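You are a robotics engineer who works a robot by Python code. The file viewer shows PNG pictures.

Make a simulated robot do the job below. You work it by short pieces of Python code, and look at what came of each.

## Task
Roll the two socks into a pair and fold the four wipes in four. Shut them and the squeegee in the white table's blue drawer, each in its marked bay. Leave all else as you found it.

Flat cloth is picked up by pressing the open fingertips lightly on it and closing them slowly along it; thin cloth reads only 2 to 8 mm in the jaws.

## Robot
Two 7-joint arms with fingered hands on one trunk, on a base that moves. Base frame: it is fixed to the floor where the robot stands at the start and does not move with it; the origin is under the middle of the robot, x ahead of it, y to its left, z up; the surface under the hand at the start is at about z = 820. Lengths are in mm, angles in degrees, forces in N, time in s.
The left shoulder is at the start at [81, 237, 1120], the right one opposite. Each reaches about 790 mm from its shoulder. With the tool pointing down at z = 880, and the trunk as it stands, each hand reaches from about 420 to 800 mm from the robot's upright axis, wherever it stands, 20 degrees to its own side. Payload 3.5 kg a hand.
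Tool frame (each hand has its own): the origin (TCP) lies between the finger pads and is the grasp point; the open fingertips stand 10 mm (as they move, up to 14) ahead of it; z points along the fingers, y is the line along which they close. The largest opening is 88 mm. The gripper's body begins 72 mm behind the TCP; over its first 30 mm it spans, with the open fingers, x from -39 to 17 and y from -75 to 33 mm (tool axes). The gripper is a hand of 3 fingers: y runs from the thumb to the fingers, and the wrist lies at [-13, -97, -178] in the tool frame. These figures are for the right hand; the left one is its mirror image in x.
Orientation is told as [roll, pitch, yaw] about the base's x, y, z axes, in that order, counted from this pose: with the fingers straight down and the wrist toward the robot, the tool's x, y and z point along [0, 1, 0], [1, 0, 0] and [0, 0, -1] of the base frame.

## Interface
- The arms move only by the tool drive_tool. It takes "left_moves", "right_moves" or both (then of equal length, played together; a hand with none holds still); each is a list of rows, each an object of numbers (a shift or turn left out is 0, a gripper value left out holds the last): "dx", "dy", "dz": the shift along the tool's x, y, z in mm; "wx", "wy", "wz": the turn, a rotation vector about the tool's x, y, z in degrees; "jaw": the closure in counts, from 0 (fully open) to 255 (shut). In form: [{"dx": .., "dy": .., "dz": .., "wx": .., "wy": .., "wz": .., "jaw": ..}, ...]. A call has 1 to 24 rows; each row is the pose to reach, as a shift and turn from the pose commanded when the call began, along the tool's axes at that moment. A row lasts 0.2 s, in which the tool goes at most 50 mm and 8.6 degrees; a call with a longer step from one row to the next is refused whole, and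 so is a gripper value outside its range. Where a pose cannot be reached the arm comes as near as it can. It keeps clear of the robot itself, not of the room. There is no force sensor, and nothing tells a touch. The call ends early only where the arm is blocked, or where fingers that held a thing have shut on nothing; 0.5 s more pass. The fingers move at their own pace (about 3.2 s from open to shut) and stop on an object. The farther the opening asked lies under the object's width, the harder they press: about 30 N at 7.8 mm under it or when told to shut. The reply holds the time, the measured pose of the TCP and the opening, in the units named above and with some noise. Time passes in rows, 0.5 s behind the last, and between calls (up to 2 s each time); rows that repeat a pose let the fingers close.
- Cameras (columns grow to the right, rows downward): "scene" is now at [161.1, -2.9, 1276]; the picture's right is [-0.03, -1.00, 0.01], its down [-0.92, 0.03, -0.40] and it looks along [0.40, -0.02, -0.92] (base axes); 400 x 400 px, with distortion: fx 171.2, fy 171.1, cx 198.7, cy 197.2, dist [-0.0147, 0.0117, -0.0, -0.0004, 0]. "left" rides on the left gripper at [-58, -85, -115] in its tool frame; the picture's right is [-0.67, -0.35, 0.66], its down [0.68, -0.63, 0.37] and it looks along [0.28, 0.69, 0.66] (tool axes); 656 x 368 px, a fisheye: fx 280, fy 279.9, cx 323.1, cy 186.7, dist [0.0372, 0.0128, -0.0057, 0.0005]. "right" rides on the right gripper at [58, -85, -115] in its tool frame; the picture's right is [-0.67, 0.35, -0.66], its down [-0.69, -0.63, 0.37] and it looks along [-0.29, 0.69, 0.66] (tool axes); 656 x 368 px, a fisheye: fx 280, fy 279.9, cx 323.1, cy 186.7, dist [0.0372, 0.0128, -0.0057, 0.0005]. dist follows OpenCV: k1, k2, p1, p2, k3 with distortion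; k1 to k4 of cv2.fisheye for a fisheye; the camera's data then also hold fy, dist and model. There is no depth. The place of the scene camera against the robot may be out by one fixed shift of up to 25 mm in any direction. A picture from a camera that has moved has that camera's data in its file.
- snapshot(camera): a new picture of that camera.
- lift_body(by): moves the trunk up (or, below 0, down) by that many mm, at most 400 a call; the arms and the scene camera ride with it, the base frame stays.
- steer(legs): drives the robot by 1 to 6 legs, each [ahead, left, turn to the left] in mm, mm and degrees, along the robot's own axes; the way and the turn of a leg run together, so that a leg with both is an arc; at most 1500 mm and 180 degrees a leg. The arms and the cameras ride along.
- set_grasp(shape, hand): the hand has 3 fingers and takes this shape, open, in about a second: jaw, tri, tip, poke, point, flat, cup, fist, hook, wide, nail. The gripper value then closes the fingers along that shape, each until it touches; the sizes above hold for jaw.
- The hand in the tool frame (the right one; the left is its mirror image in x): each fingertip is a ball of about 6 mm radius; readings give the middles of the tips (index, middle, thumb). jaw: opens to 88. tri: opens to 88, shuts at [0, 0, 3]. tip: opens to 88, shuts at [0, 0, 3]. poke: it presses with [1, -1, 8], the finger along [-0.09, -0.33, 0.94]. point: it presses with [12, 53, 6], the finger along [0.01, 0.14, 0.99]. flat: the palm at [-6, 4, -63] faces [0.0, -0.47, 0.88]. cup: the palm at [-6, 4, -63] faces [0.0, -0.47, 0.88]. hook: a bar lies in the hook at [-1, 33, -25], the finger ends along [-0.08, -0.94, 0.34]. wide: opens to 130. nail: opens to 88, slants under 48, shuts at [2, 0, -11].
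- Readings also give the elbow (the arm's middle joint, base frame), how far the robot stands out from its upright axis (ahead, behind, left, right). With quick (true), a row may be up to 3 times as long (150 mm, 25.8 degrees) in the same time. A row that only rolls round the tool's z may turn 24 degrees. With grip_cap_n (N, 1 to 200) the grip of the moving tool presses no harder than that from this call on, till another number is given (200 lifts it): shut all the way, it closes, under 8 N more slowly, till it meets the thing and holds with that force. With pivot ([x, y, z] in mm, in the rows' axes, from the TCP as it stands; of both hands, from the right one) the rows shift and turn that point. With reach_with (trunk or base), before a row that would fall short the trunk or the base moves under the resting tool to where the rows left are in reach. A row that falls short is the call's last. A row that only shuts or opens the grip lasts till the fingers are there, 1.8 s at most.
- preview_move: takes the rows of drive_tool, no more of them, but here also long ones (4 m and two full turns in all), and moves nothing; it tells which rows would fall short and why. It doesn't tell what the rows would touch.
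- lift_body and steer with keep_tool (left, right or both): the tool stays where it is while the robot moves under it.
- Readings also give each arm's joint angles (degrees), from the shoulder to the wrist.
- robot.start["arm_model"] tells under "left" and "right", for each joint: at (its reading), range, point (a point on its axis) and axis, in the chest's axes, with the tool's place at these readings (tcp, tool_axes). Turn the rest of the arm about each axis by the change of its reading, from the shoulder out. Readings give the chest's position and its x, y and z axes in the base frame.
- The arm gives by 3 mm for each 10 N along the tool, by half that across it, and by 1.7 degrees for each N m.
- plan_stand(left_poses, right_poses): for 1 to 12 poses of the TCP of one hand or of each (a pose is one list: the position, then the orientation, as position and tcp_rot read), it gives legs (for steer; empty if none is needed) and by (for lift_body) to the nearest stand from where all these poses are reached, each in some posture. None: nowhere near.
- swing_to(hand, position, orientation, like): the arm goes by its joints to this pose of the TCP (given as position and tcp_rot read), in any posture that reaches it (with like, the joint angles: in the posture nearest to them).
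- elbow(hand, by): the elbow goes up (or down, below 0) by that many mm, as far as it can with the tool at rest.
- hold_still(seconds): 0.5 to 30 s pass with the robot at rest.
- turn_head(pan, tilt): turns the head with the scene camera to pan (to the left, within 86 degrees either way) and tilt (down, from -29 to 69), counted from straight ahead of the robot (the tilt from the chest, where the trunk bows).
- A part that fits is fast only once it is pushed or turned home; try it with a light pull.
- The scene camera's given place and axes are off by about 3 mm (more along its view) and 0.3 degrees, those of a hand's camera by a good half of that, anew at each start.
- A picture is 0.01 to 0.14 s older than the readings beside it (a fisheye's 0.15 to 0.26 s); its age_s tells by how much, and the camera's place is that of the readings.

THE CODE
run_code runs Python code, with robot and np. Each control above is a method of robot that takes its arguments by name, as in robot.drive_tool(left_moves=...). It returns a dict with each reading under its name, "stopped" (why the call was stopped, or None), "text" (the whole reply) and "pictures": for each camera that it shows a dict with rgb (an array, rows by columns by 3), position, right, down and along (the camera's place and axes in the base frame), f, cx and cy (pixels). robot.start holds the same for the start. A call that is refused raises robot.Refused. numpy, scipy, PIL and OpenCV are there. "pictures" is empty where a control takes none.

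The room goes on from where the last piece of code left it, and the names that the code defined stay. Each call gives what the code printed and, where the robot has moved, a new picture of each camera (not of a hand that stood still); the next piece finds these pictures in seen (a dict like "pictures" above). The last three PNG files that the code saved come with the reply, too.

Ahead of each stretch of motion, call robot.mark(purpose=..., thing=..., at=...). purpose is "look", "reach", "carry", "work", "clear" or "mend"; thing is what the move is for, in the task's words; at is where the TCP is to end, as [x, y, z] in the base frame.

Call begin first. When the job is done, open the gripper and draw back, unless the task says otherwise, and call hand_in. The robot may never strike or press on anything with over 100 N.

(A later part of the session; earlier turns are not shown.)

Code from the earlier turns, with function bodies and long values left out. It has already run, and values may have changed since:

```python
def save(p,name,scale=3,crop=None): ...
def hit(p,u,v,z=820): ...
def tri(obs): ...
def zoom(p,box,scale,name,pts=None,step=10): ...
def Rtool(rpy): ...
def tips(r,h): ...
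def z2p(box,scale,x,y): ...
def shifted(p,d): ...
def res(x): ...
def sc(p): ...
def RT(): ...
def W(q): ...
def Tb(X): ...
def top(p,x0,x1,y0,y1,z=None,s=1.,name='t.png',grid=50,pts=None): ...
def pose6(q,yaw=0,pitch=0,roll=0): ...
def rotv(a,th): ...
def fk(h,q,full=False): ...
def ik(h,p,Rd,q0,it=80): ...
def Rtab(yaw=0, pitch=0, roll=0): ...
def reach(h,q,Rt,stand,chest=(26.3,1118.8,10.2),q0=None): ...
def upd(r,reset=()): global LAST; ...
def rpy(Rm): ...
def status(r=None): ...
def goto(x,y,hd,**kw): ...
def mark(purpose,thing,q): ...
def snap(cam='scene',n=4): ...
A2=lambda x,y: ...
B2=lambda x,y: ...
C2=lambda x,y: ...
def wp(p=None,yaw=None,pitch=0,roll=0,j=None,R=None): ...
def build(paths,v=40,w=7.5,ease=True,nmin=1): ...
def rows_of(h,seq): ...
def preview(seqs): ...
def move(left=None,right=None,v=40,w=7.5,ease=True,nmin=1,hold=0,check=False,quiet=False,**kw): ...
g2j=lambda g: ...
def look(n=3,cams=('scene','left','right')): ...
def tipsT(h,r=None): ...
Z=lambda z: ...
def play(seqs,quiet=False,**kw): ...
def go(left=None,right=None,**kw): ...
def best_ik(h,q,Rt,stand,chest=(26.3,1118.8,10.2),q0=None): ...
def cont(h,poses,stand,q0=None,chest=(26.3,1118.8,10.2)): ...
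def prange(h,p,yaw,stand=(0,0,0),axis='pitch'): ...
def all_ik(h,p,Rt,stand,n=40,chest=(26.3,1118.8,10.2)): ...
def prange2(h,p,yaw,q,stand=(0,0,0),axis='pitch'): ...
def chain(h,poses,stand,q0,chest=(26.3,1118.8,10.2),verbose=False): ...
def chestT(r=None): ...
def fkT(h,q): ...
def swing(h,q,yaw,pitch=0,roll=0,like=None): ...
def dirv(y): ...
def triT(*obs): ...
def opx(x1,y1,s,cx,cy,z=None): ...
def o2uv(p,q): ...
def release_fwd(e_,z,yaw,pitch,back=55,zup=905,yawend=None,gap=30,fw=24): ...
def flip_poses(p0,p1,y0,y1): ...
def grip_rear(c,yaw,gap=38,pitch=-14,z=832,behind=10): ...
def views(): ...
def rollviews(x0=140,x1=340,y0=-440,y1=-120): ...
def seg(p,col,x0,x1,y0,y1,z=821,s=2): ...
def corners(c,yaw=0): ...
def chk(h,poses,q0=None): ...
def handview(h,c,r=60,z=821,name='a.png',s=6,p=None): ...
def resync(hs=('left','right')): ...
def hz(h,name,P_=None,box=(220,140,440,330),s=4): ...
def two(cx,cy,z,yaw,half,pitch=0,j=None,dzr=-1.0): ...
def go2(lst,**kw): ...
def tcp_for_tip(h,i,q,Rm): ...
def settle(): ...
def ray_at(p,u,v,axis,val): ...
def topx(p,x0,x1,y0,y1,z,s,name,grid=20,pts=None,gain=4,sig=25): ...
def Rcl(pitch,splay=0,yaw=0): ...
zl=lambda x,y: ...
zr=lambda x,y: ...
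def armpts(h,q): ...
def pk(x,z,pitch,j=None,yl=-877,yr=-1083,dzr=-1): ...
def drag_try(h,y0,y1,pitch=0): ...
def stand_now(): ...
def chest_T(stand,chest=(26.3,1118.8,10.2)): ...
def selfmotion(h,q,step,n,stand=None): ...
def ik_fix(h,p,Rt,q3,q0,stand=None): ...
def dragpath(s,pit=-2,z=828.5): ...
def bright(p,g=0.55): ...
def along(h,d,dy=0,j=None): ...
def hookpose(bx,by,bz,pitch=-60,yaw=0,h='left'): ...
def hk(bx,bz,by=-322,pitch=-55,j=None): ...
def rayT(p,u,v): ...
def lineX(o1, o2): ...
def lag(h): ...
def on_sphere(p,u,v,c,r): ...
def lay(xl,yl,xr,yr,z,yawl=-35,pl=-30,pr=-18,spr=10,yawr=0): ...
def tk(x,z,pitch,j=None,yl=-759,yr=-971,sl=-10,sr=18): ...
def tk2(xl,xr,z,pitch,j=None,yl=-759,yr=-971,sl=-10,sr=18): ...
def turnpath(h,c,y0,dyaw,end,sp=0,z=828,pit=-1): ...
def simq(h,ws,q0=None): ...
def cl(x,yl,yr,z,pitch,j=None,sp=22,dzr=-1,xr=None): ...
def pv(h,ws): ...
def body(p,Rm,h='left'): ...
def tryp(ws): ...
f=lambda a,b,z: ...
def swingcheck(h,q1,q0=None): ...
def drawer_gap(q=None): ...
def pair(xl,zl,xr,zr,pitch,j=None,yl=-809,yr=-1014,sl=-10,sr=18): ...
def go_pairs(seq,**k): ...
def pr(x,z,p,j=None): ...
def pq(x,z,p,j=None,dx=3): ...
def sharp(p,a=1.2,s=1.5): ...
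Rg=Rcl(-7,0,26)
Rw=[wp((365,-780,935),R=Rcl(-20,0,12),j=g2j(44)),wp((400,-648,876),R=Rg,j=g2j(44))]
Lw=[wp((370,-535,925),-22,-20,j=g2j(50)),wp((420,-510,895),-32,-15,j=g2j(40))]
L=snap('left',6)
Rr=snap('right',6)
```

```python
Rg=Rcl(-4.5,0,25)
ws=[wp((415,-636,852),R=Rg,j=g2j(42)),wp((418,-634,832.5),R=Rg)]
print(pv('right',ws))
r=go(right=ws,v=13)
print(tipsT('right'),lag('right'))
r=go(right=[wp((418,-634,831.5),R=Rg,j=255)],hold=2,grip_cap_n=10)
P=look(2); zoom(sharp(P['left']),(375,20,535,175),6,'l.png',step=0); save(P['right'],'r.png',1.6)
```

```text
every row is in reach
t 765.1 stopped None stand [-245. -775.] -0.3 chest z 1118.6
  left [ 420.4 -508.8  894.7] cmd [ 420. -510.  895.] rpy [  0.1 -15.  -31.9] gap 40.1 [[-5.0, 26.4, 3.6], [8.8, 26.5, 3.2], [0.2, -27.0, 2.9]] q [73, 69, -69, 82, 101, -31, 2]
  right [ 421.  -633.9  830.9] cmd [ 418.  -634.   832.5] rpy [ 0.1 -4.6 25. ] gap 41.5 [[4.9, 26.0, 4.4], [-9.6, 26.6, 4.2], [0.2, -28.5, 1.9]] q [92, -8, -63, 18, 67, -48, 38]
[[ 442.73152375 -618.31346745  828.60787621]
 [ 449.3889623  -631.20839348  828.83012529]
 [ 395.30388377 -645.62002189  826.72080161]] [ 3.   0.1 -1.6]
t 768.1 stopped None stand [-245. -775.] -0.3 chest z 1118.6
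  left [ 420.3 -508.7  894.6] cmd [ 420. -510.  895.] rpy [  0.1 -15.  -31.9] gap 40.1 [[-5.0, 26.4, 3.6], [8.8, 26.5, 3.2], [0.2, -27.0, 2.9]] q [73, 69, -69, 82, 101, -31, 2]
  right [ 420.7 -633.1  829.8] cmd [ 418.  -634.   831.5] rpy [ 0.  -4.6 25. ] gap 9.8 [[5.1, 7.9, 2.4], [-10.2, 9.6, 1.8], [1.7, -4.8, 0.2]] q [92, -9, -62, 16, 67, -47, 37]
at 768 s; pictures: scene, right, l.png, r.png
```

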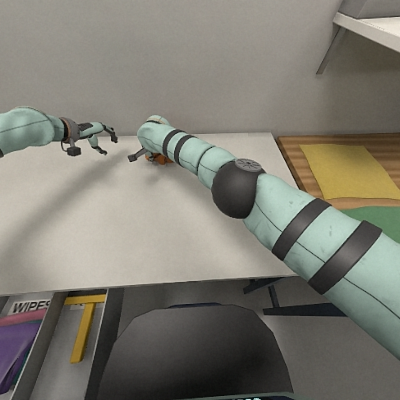

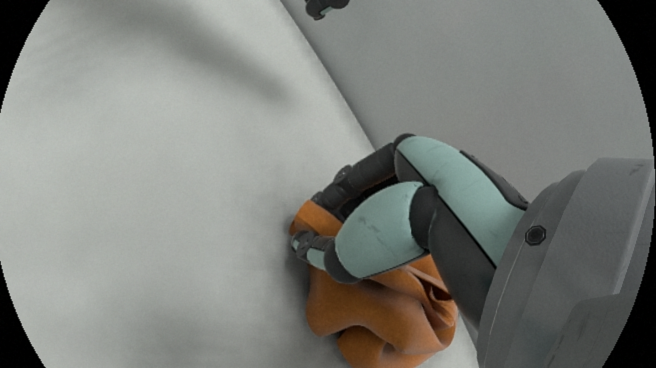

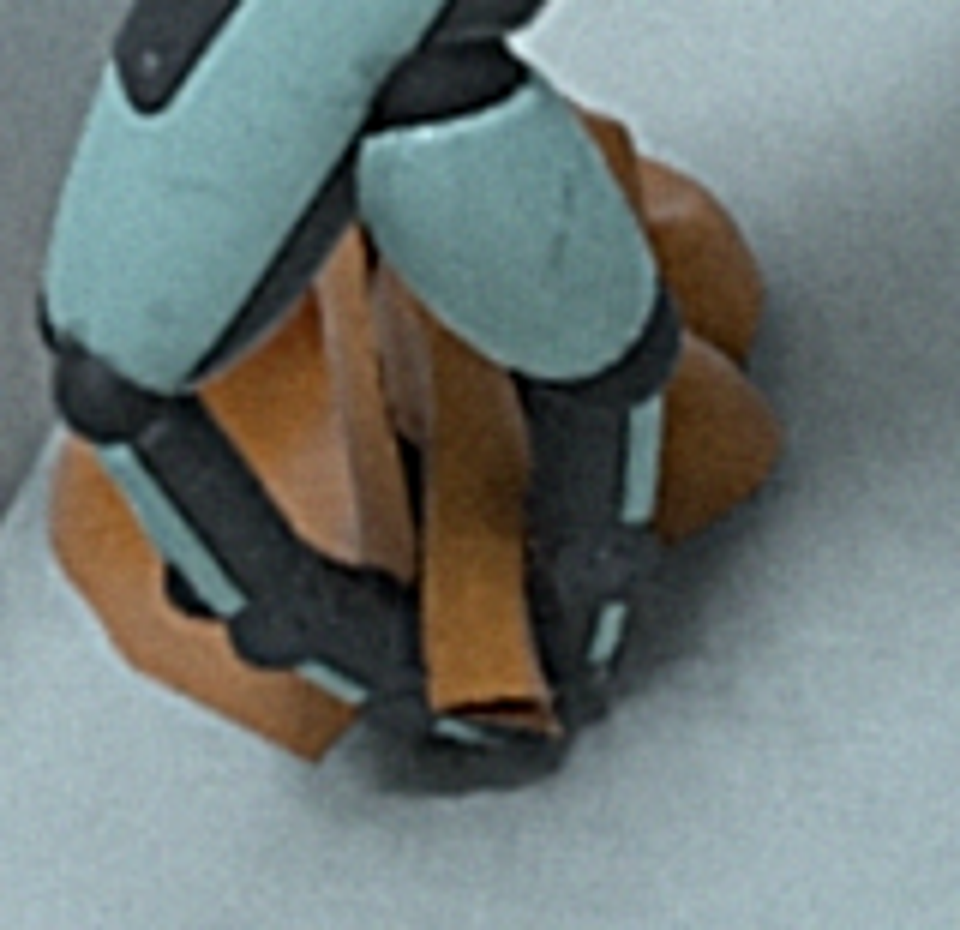

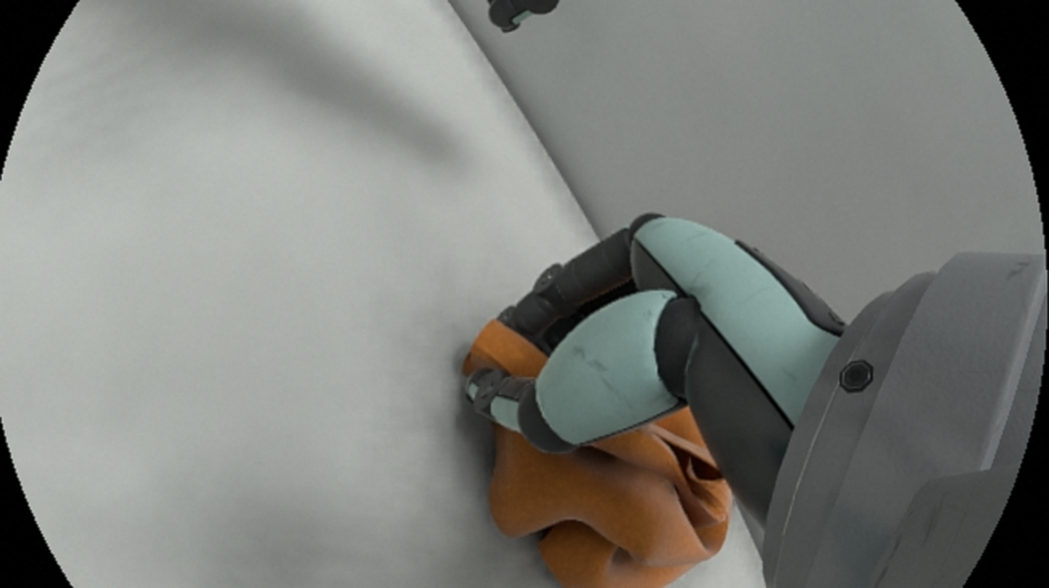

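```python
mark('work','orange wipe',(340,-740,905))
ws=[wp((405,-645,862),R=Rcl(-8,0,22)),wp((365,-700,900),R=Rcl(-14,4,12))]
r=go(right=ws,v=14)
P=look(3); save(sharp(P['left']),'l.png',1.6); save(sharp(P['right']),'r.png',1.6)
```

```text
t 770.9 stopped None stand [-245. -775.] -0.3 chest z 1118.5
  left [ 420.4 -508.9  894.7] cmd [ 420. -510.  895.] rpy [  0.1 -15.  -31.9] gap 40.1 [[-5.0, 26.4, 3.6], [8.8, 26.5, 3.2], [0.2, -27.0, 2.9]] q [73, 69, -69, 82, 101, -31, 2]
  right [ 365.5 -700.9  899.4] cmd [ 365. -700.  900.] rpy [  3.8 -14.   11.9] gap 9.8 [[5.1, 7.9, 2.4], [-10.2, 9.6, 1.8], [0.9, -3.7, 0.1]] q [83, 23, -67, 84, 51, -80, 95]
at 771 s; pictures: scene, right, l.png, r.png
```

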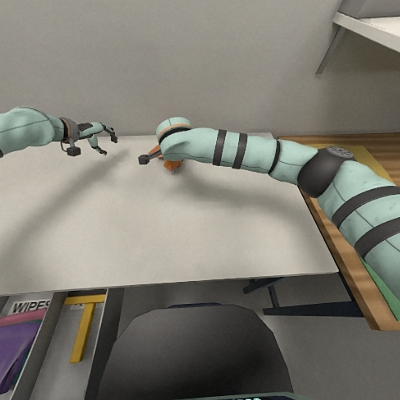

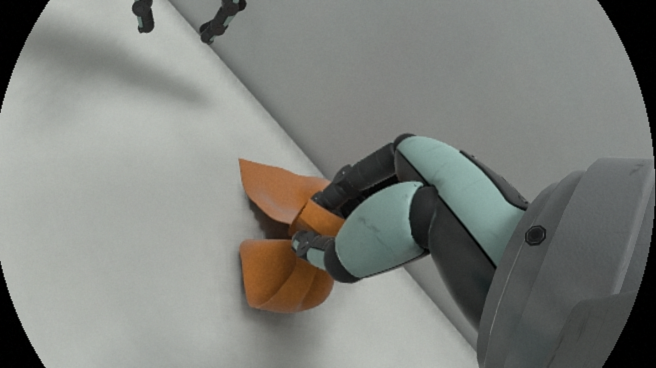

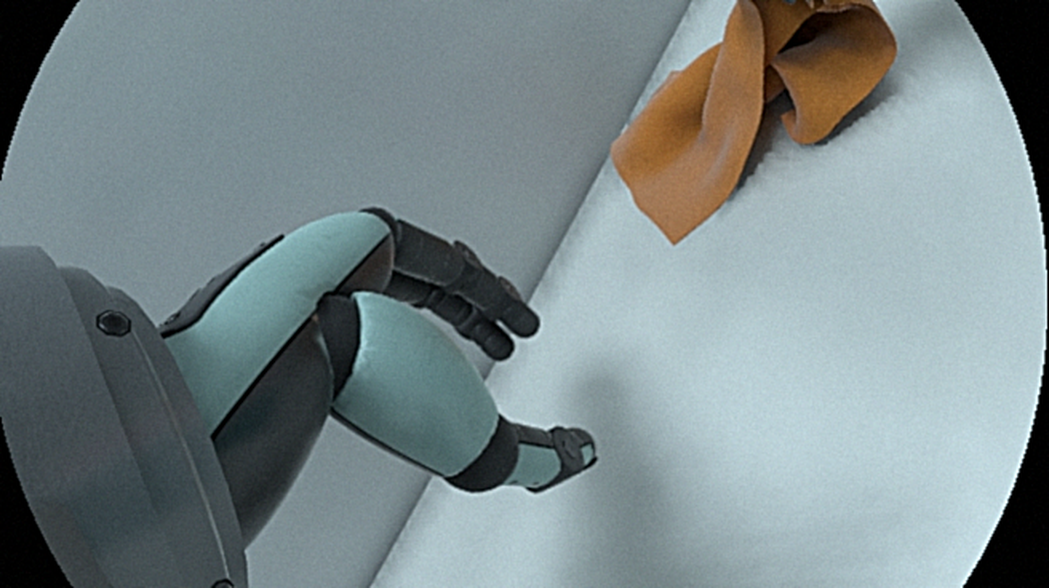

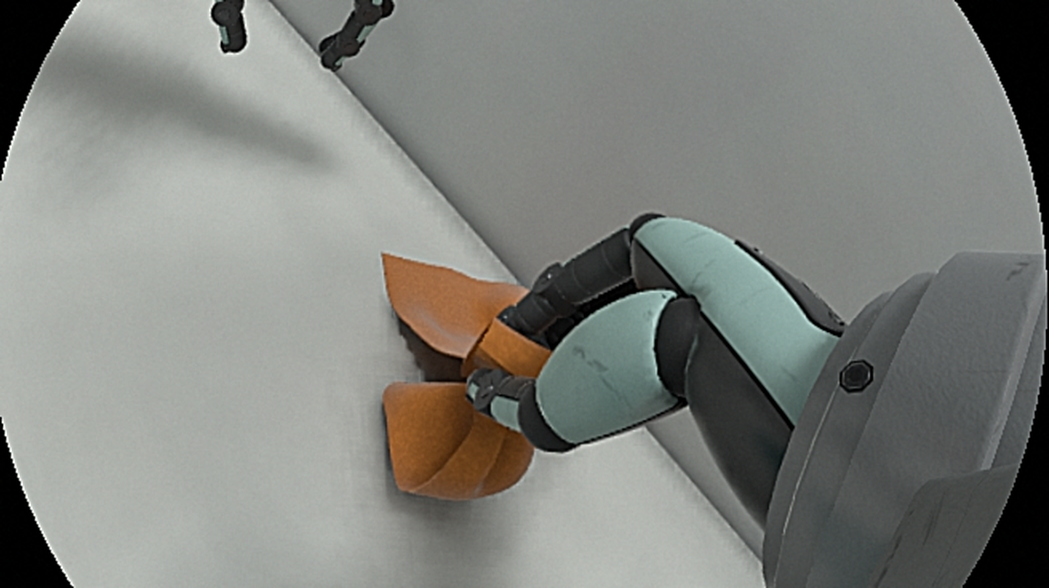

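```python
Rw=[wp((325,-765,895),R=Rcl(-18,10,2))]
Lw=[wp((415,-570,885),-28,-12,j=g2j(44))]
r=go(left=Lw,right=Rw,v=16)
P=look(4); save(sharp(P['left']),'l.png',1.6); save(sharp(P['right']),'r.png',1.6); zoom(sharp(P['scene'],.8,1),(125,110,225,195),10,'s.png',step=10)
```

```text
t 772.6 stopped None stand [-245. -775.] -0.3 chest z 1118.1
  left [ 415. -569.  885.] cmd [ 415. -570.  885.] rpy [ -0.4 -12.  -27.8] gap 42.7 [[-4.2, 26.6, 2.8], [8.3, 27.6, 2.3], [0.1, -28.3, 2.7]] q [78, 63, -74, 86, 79, -35, 33]
  right [ 325.  -766.2  894.8] cmd [ 325. -765.  895.] rpy [  9.8 -18.    2.2] gap 9.8 [[5.1, 7.9, 2.4], [-10.2, 9.6, 1.8], [0.9, -3.7, 0.1]] q [73, 34, -65, 106, 44, -91, 113]
at 773 s; pictures: scene, right, left, l.png, r.png, s.png
```

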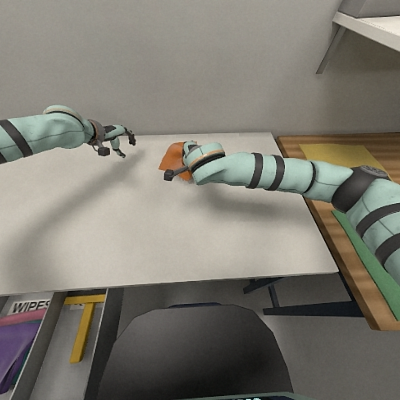

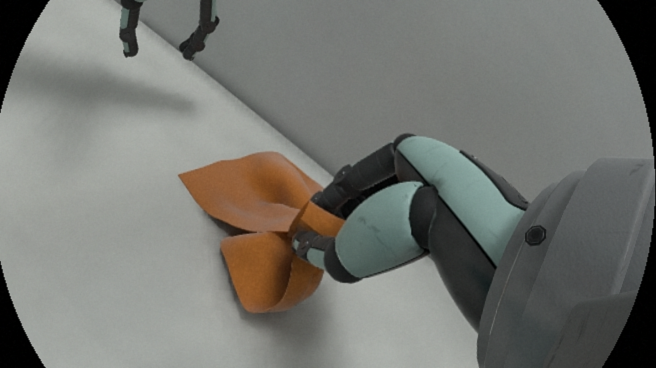

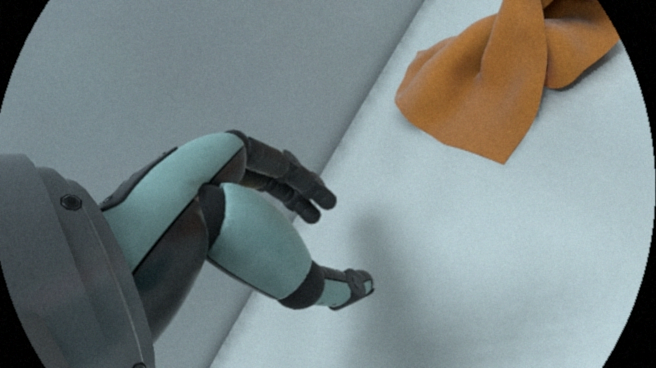

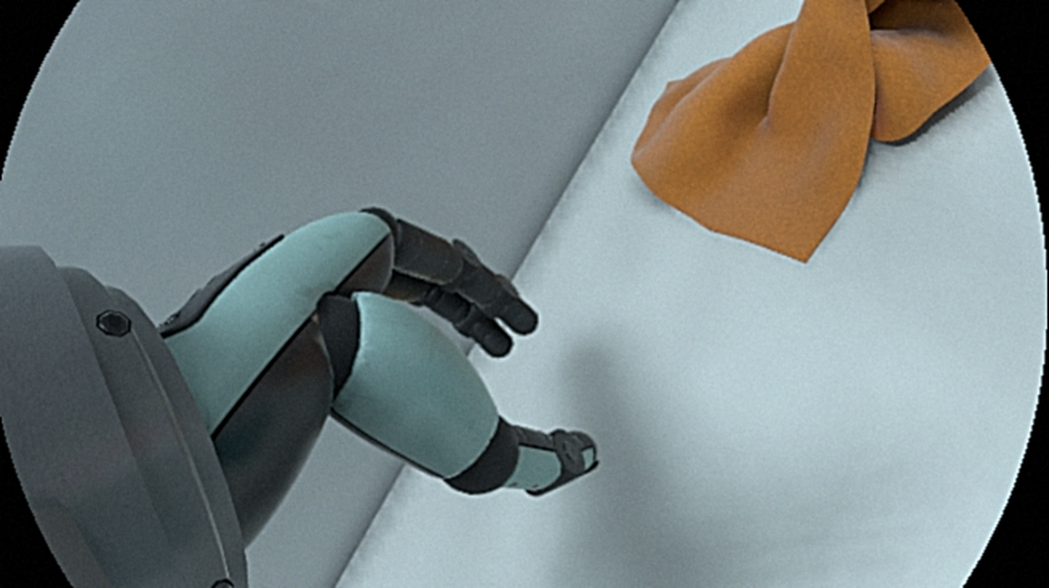

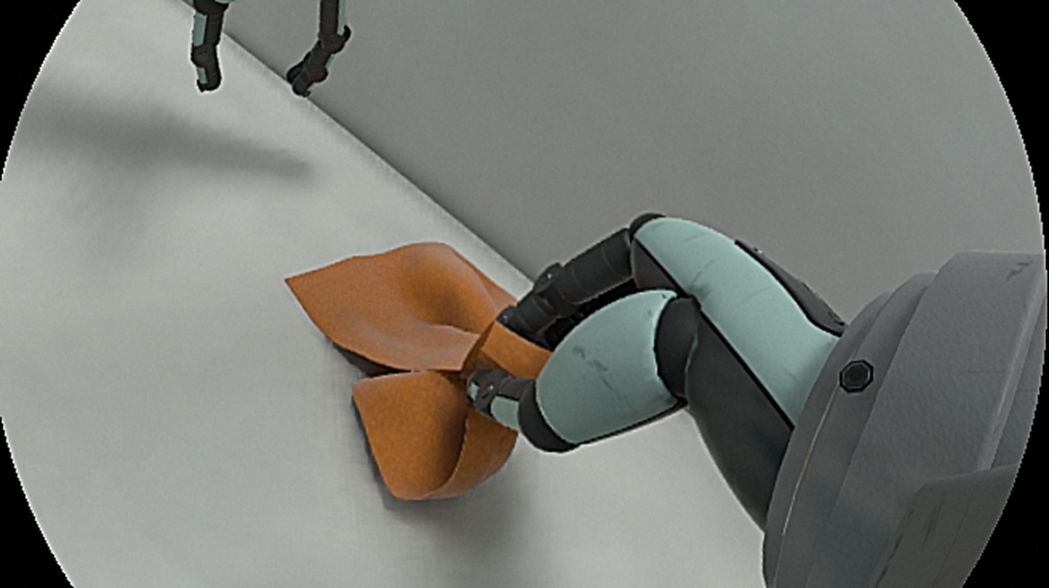

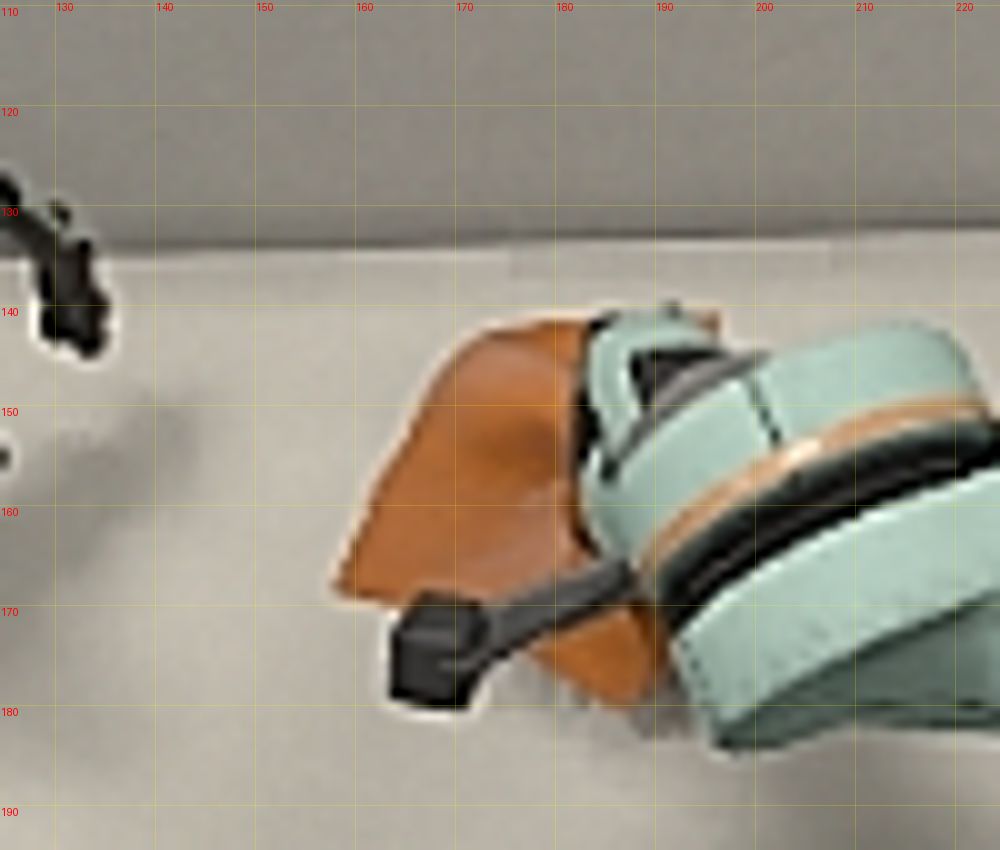

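```python
L=P['left'];Rr=P['right']
print(triT((L,504,164),(Rr,178,174)))
topx(sharp(L),340,530,-800,-640,823,5,'t.png',grid=10,gain=2)
topx(sharp(Rr),340,530,-800,-640,823,5,'t2.png',grid=10,gain=2)
```

```text
(array([ 374.6, -663. ,  821.8]), [[-0.3, -0.2], [-0.2, 0.1]])
at 773 s; pictures: t.png, t2.png
```

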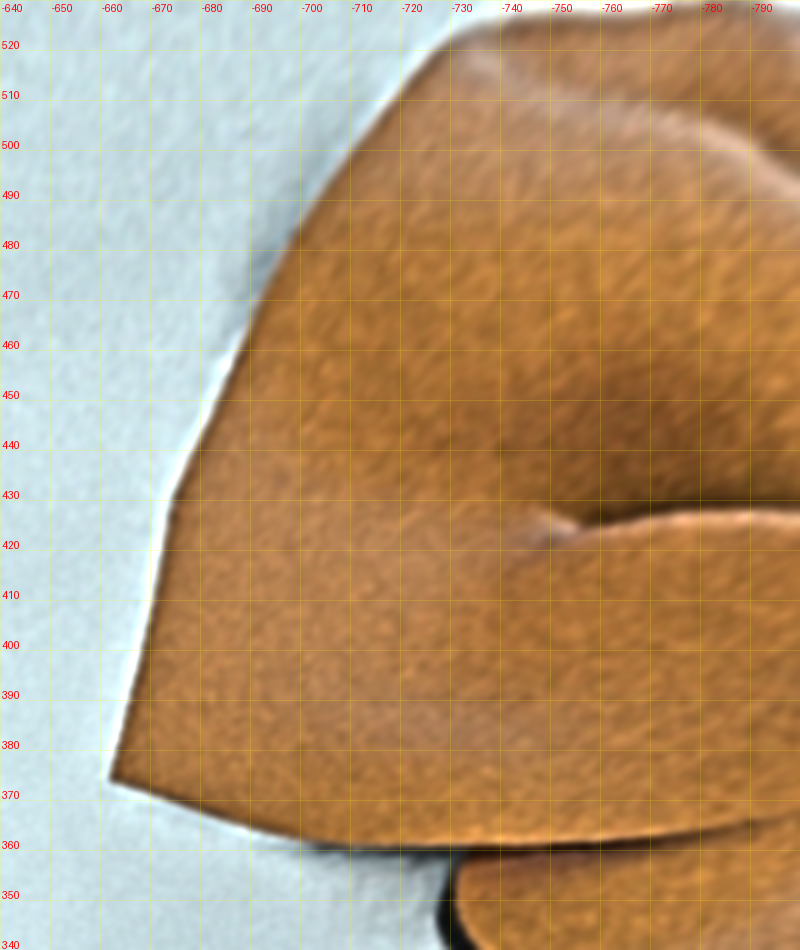

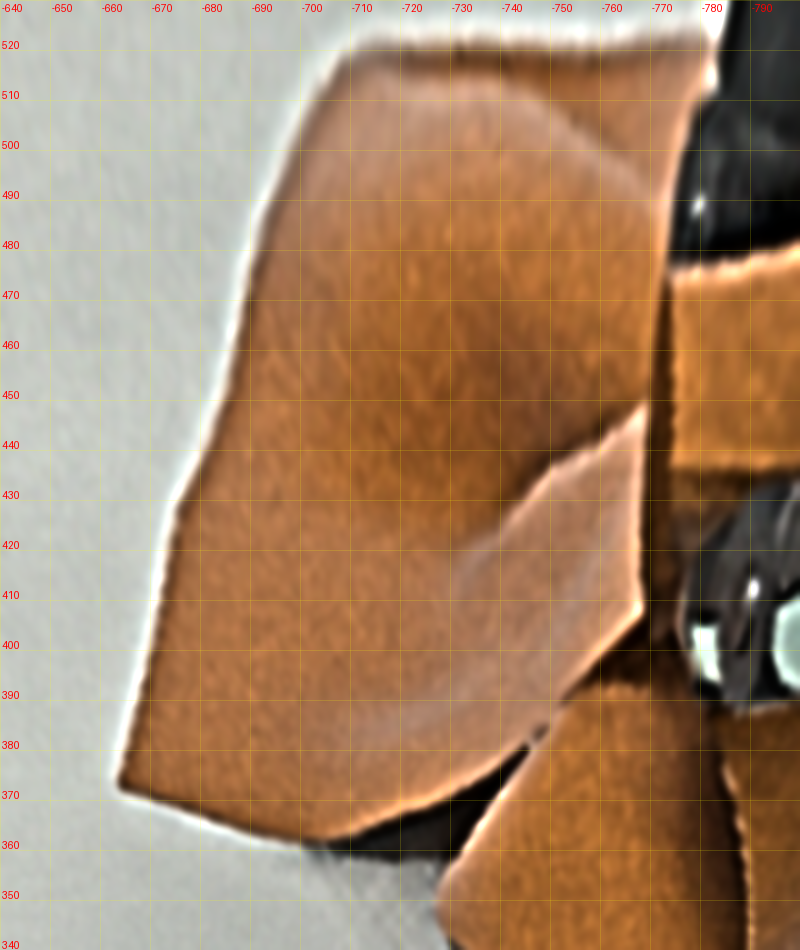

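```python
mark('reach','orange wipe',(405,-691,827))
Ra=Rcl(-4,0,-22)
Lw=[wp((404,-660,862),R=Rcl(-6,0,-23),j=g2j(44)),wp((405,-690,845),R=Ra),wp((405,-691,827),R=Ra)]
Rw=[wp((325,-767,895),R=Rcl(-18,16,4)),wp((325,-768,895),R=Rcl(-18,22,6)),wp((325,-768,895),R=Rcl(-18,22,6))]
r=go(left=Lw,right=Rw,v=18)
print(tipsT('left'),lag('left'))
r=go(left=[wp((405,-691,827),R=Ra,j=255)],hold=2,grip_cap_n=11)
P=look(2); save(sharp(P['left']),'l.png',1.6); save(sharp(P['right']),'r.png',1.6)
```

```text
t 775.8 stopped None stand [-245. -775.] -0.3 chest z 1118.4
  left [ 405.  -691.6  832.3] cmd [ 405. -691.  827.] rpy [ -0.2  -3.7 -22. ] gap 43.0 [[-4.2, 26.6, 2.8], [8.3, 27.6, 2.3], [0.9, -28.0, 3.0]] q [81, 43, -77, 79, 68, -52, 60]
  right [ 325.2 -767.8  894.4] cmd [ 325. -768.  895.] rpy [ 22.1 -18.2   5.9] gap 9.8 [[5.1, 7.9, 2.4], [-10.2, 9.6, 1.8], [0.9, -3.7, 0.1]] q [69, 41, -64, 107, 38, -68, 107]
[[ 428.22556059 -705.46657599  831.23704287]
 [ 433.80671378 -694.2380237   831.75698775]
 [ 379.63009459 -680.33299255  827.49623172]] [ 0.  -0.6  5.3]
t 779.6 stopped None stand [-245. -775.] -0.3 chest z 1118.3
  left [ 405.5 -691.4  829.2] cmd [ 405. -691.  827.] rpy [ -0.2  -4.1 -21.9] gap 7.7 [[-5.4, 7.8, 2.3], [9.3, 8.0, 2.4], [-0.8, -4.3, 0.9]] q [81, 43, -77, 79, 66, -52, 61]
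  right [ 325.1 -768.   895.2] cmd [ 325. -768.  895.] rpy [ 22.1 -18.2   5.9] gap 9.8 [[5.1, 7.9, 2.4], [-10.2, 9.6, 1.8], [0.9, -3.7, 0.1]] q [69, 41, -64, 107, 38, -68, 107]
at 780 s; pictures: scene, right, left, l.png, r.png
```

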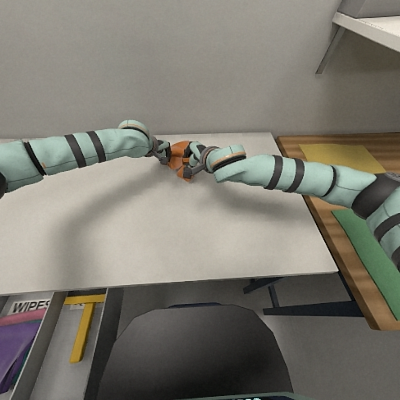

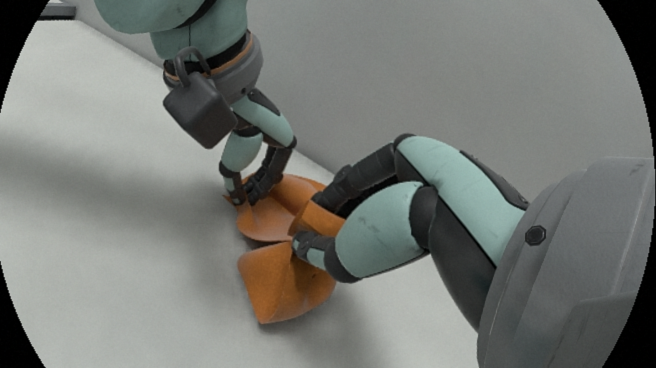

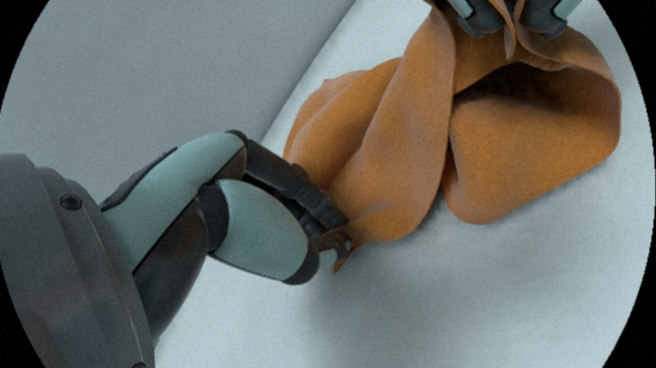

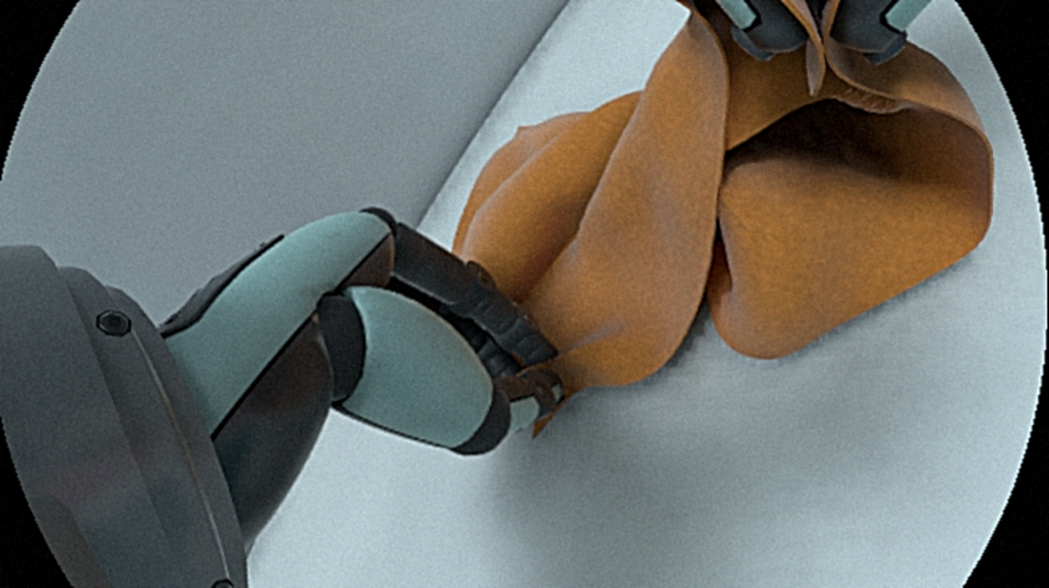

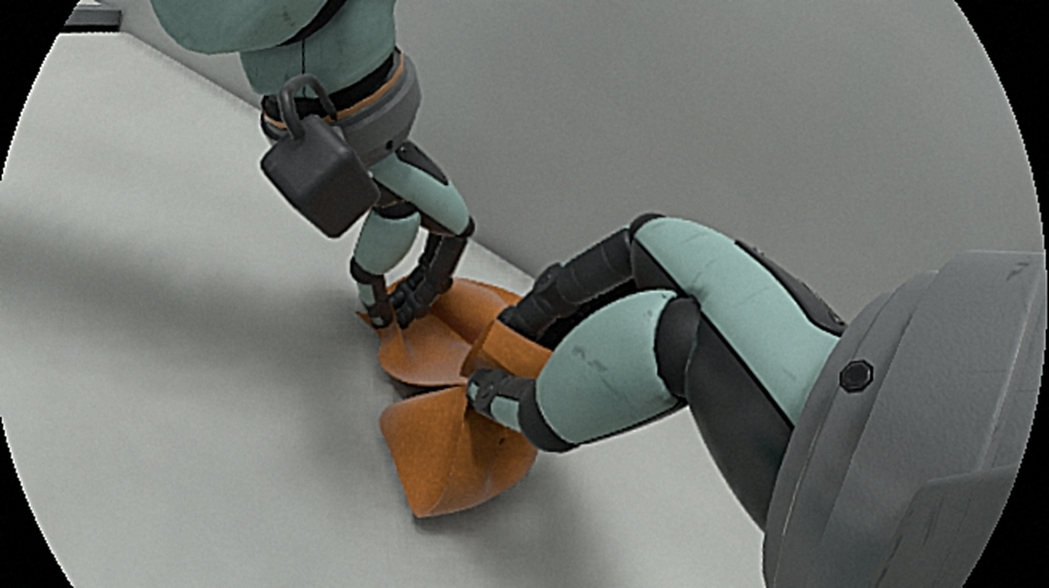

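```python
mark('work','orange wipe',(325,-790,1105))
Lw=[wp((385,-685,880),R=Rcl(-12,-5,-15)),wp((335,-690,1000),R=Rcl(-20,-10,-4)),wp((325,-715,1105),R=Rcl(-22,-10,0))]
Rw=[wp((325,-790,915),R=Rcl(-19,21,5)),wp((325,-835,1005),R=Rcl(-21,19,2)),wp((325,-865,1104),R=Rcl(-22,18,0))]
r=go(left=Lw,right=Rw,v=30)
r=robot.hold_still(seconds=0.6); upd(r)
P=look(1); save(bright(P['left'],.8),'l.png',1.6); save(bright(P['right'],.8),'r.png',1.6); zoom(P['scene'],(110,40,280,200),6,'s.png',step=10)
```

```text
t 783.0 stopped None stand [-245. -775.] -0.3 chest z 1119.5
  left [ 324.3 -714.4 1104.7] cmd [ 325. -715. 1105.] rpy [-10.1 -21.9   0. ] gap 4.3 [[-4.4, 7.7, 2.7], [9.4, 6.6, 2.7], [-1.0, -3.7, 1.0]] q [98, 56, -62, 116, 76, -96, 114]
  right [ 324.5 -865.7 1104. ] cmd [ 325. -865. 1104.] rpy [ 18.1 -22.2  -0.2] gap 9.8 [[5.1, 7.9, 2.4], [-8.7, 9.9, 1.8], [0.9, -3.7, 0.1]] q [86, 61, -51, 118, 72, -86, 106]
at 784 s; pictures: scene, right, left, l.png, r.png, s.png
```

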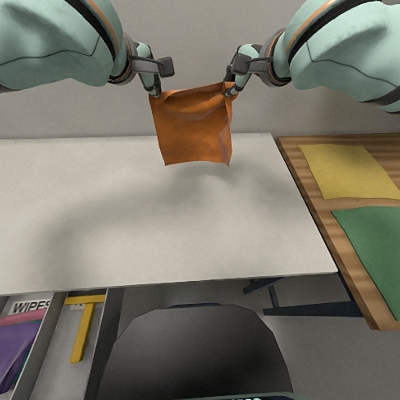

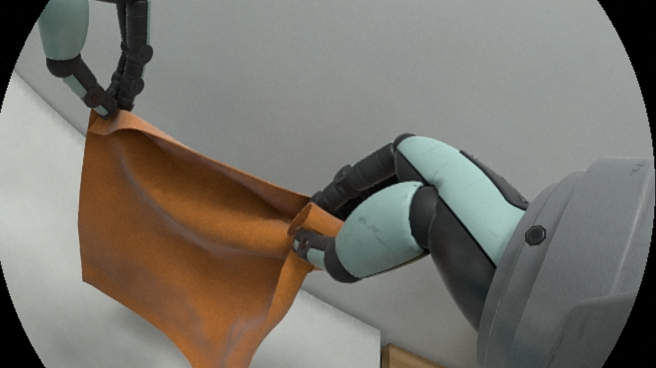

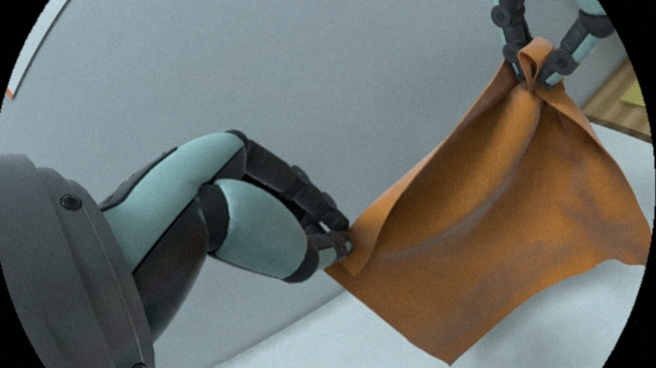

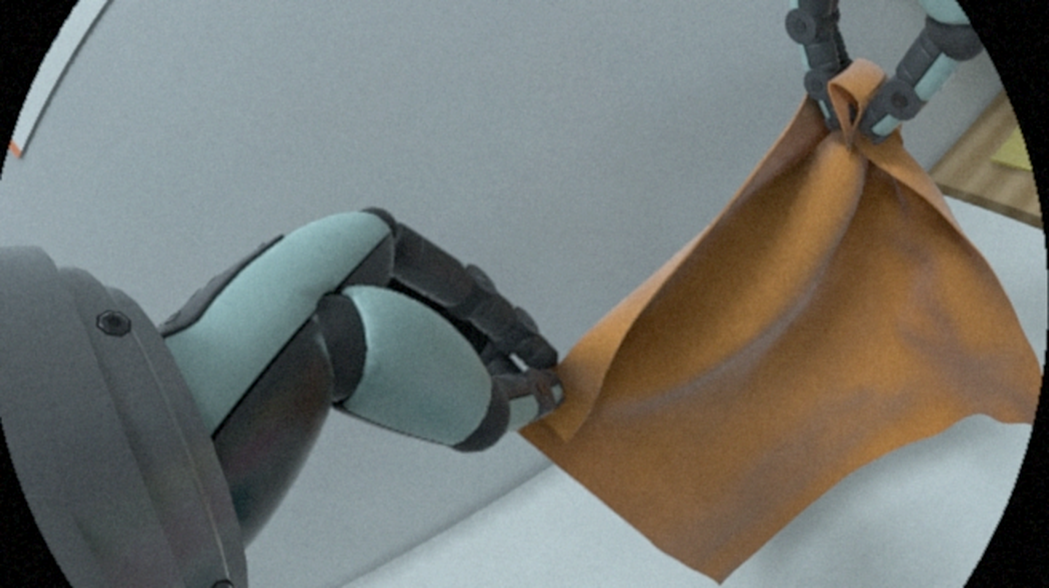

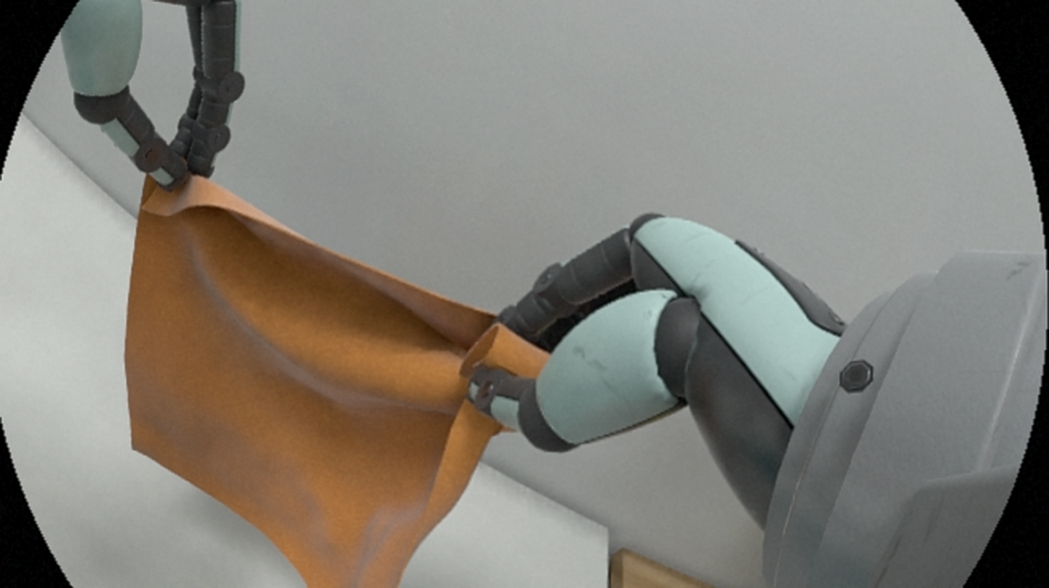

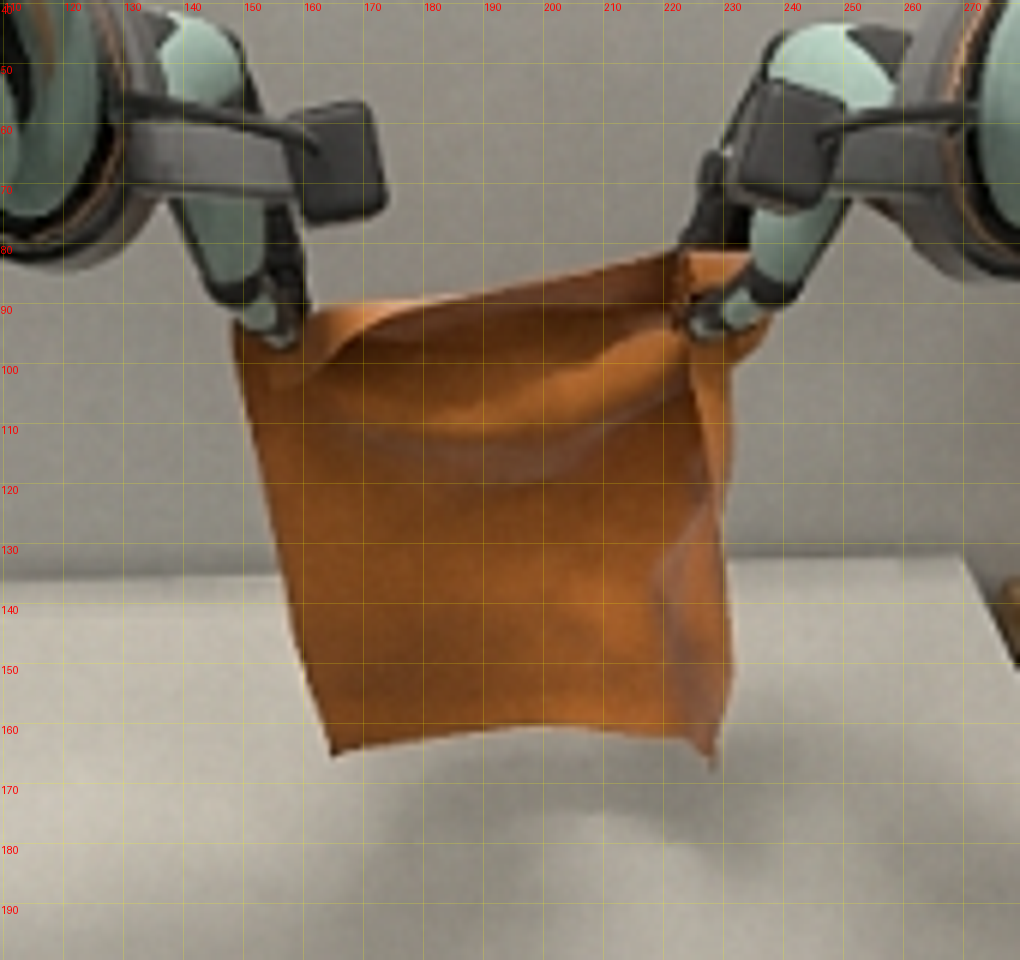

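```python
mark('carry','orange wipe',(20,-885,1105))
r=goto(-547,-863,0); print(r['stopped'])
upd(r,('left','right')); settle(); status()
S=snap('scene',3); L=snap('left',3); Rr=snap('right',3)
save(bright(L,.8),'l.png',1.6); save(bright(Rr,.8),'r.png',1.6); zoom(S,(110,40,280,200),6,'s.png',step=10)
```

```text
None
t 787.5 stopped None stand [-547. -857.] -0.2 chest z 1119.5
  left [  19.1 -798.9 1104.6] cmd [  19.1 -798.9 1104.6] rpy [-10.1 -21.9   0.1] gap 4.3 [[-4.4, 7.7, 2.7], [9.4, 6.6, 2.7], [-1.0, -3.7, 1.0]] q [98, 56, -62, 116, 76, -96, 114]
  right [  19.5 -949.9 1103.5] cmd [  19.5 -949.9 1103.5] rpy [ 18. -22.   0.] gap 9.8 [[5.1, 7.9, 2.4], [-8.7, 9.9, 1.8], [0.9, -3.7, 0.1]] q [87, 61, -51, 118, 72, -86, 106]
at 790 s; pictures: scene, right, left, l.png, r.png, s.png
```

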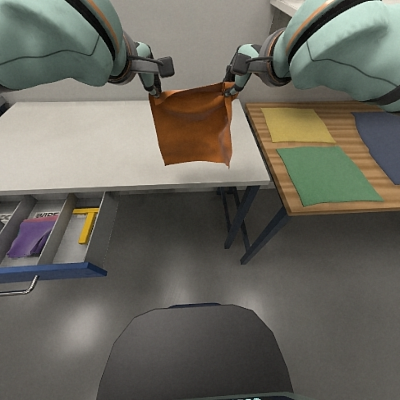

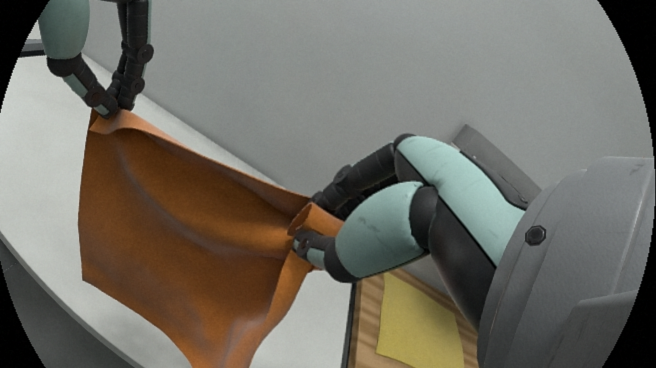

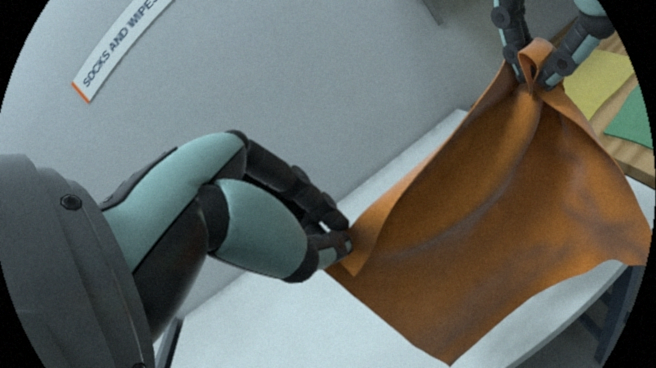

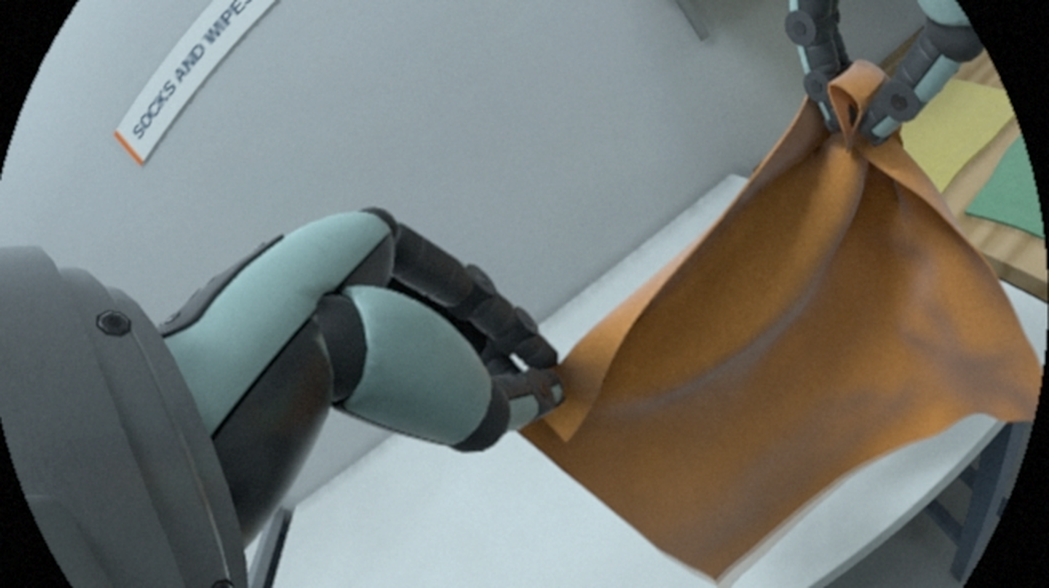

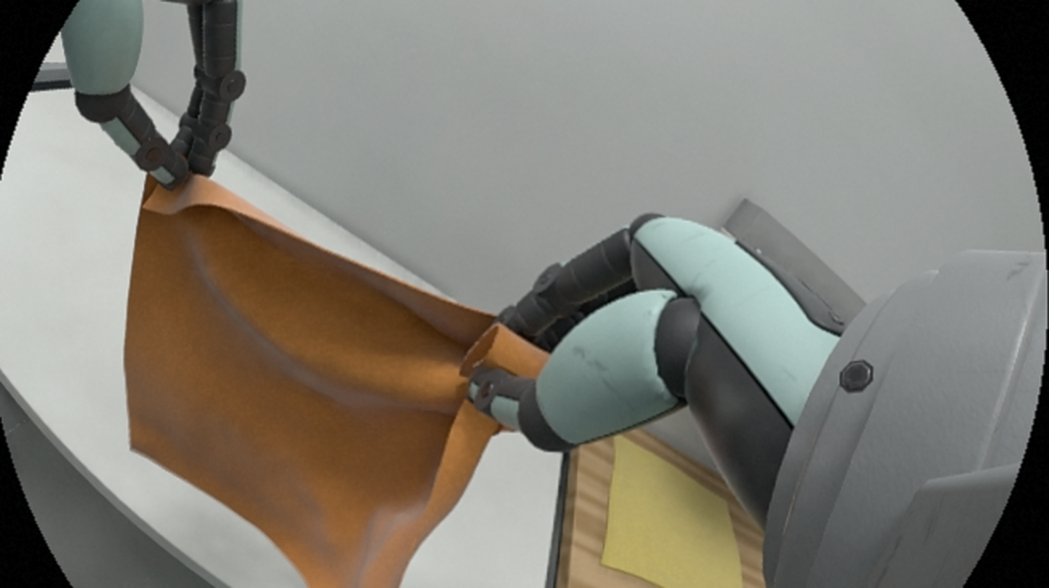

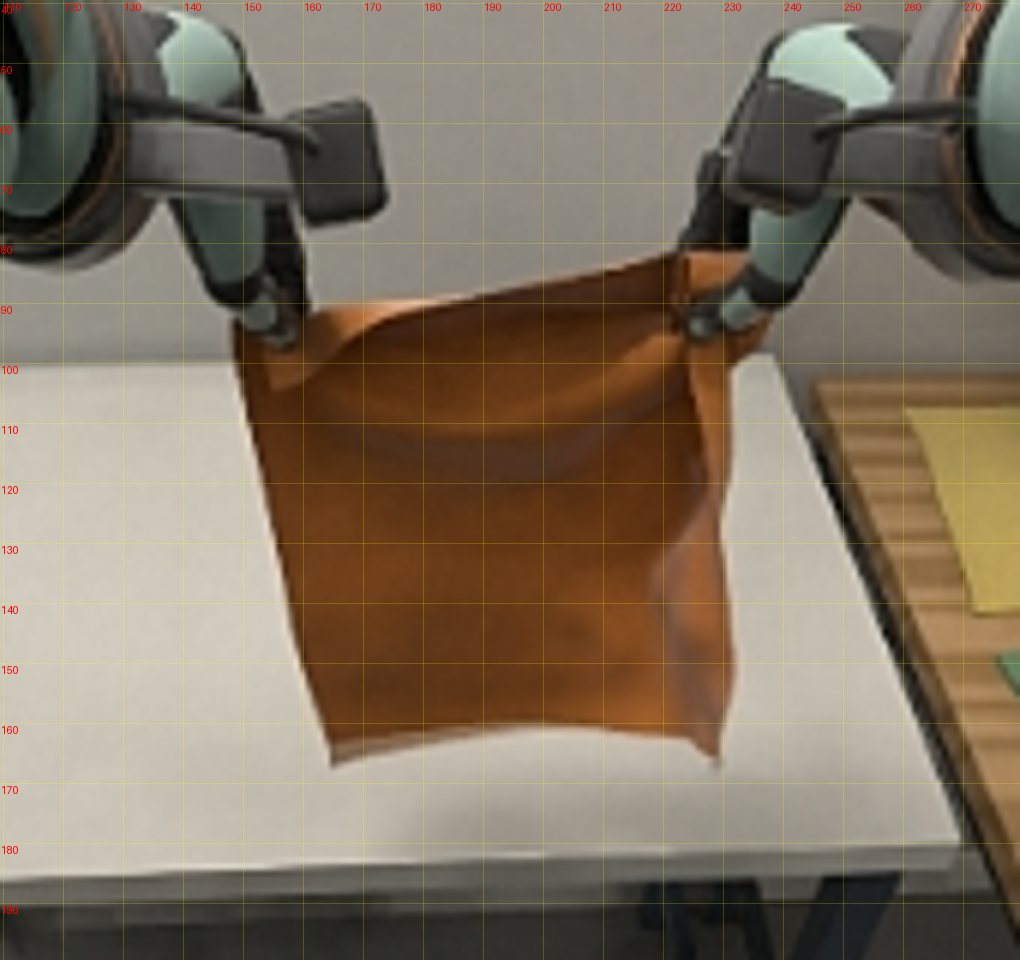

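```python
P=look(2);S=P['scene'];L=P['left'];Rr=P['right']
zoom(S,(150,140,245,180),10,'s.png',step=5)
print('BL',triT((S,164.5,166),(L,449,365),(Rr,82,280)))
print('BR',triT((S,229,167),(L,645,264)))
print('mid',triT((S,200,160),(L,560,283)))
```

```text
BL (array([  14.4, -785. ,  894.7]), [[-0.1, -0.2], [0.0, 0.7], [0.6, 0.5]])
BR (array([ -50.3, -968.6,  946.7]), [[0.4, -0.2], [-0.6, 1.2]])
mid (array([  -9.3, -901.1,  942.1]), [[2.9, -1.7], [-4.8, 10.3]])
at 790 s; pictures: s.png
```

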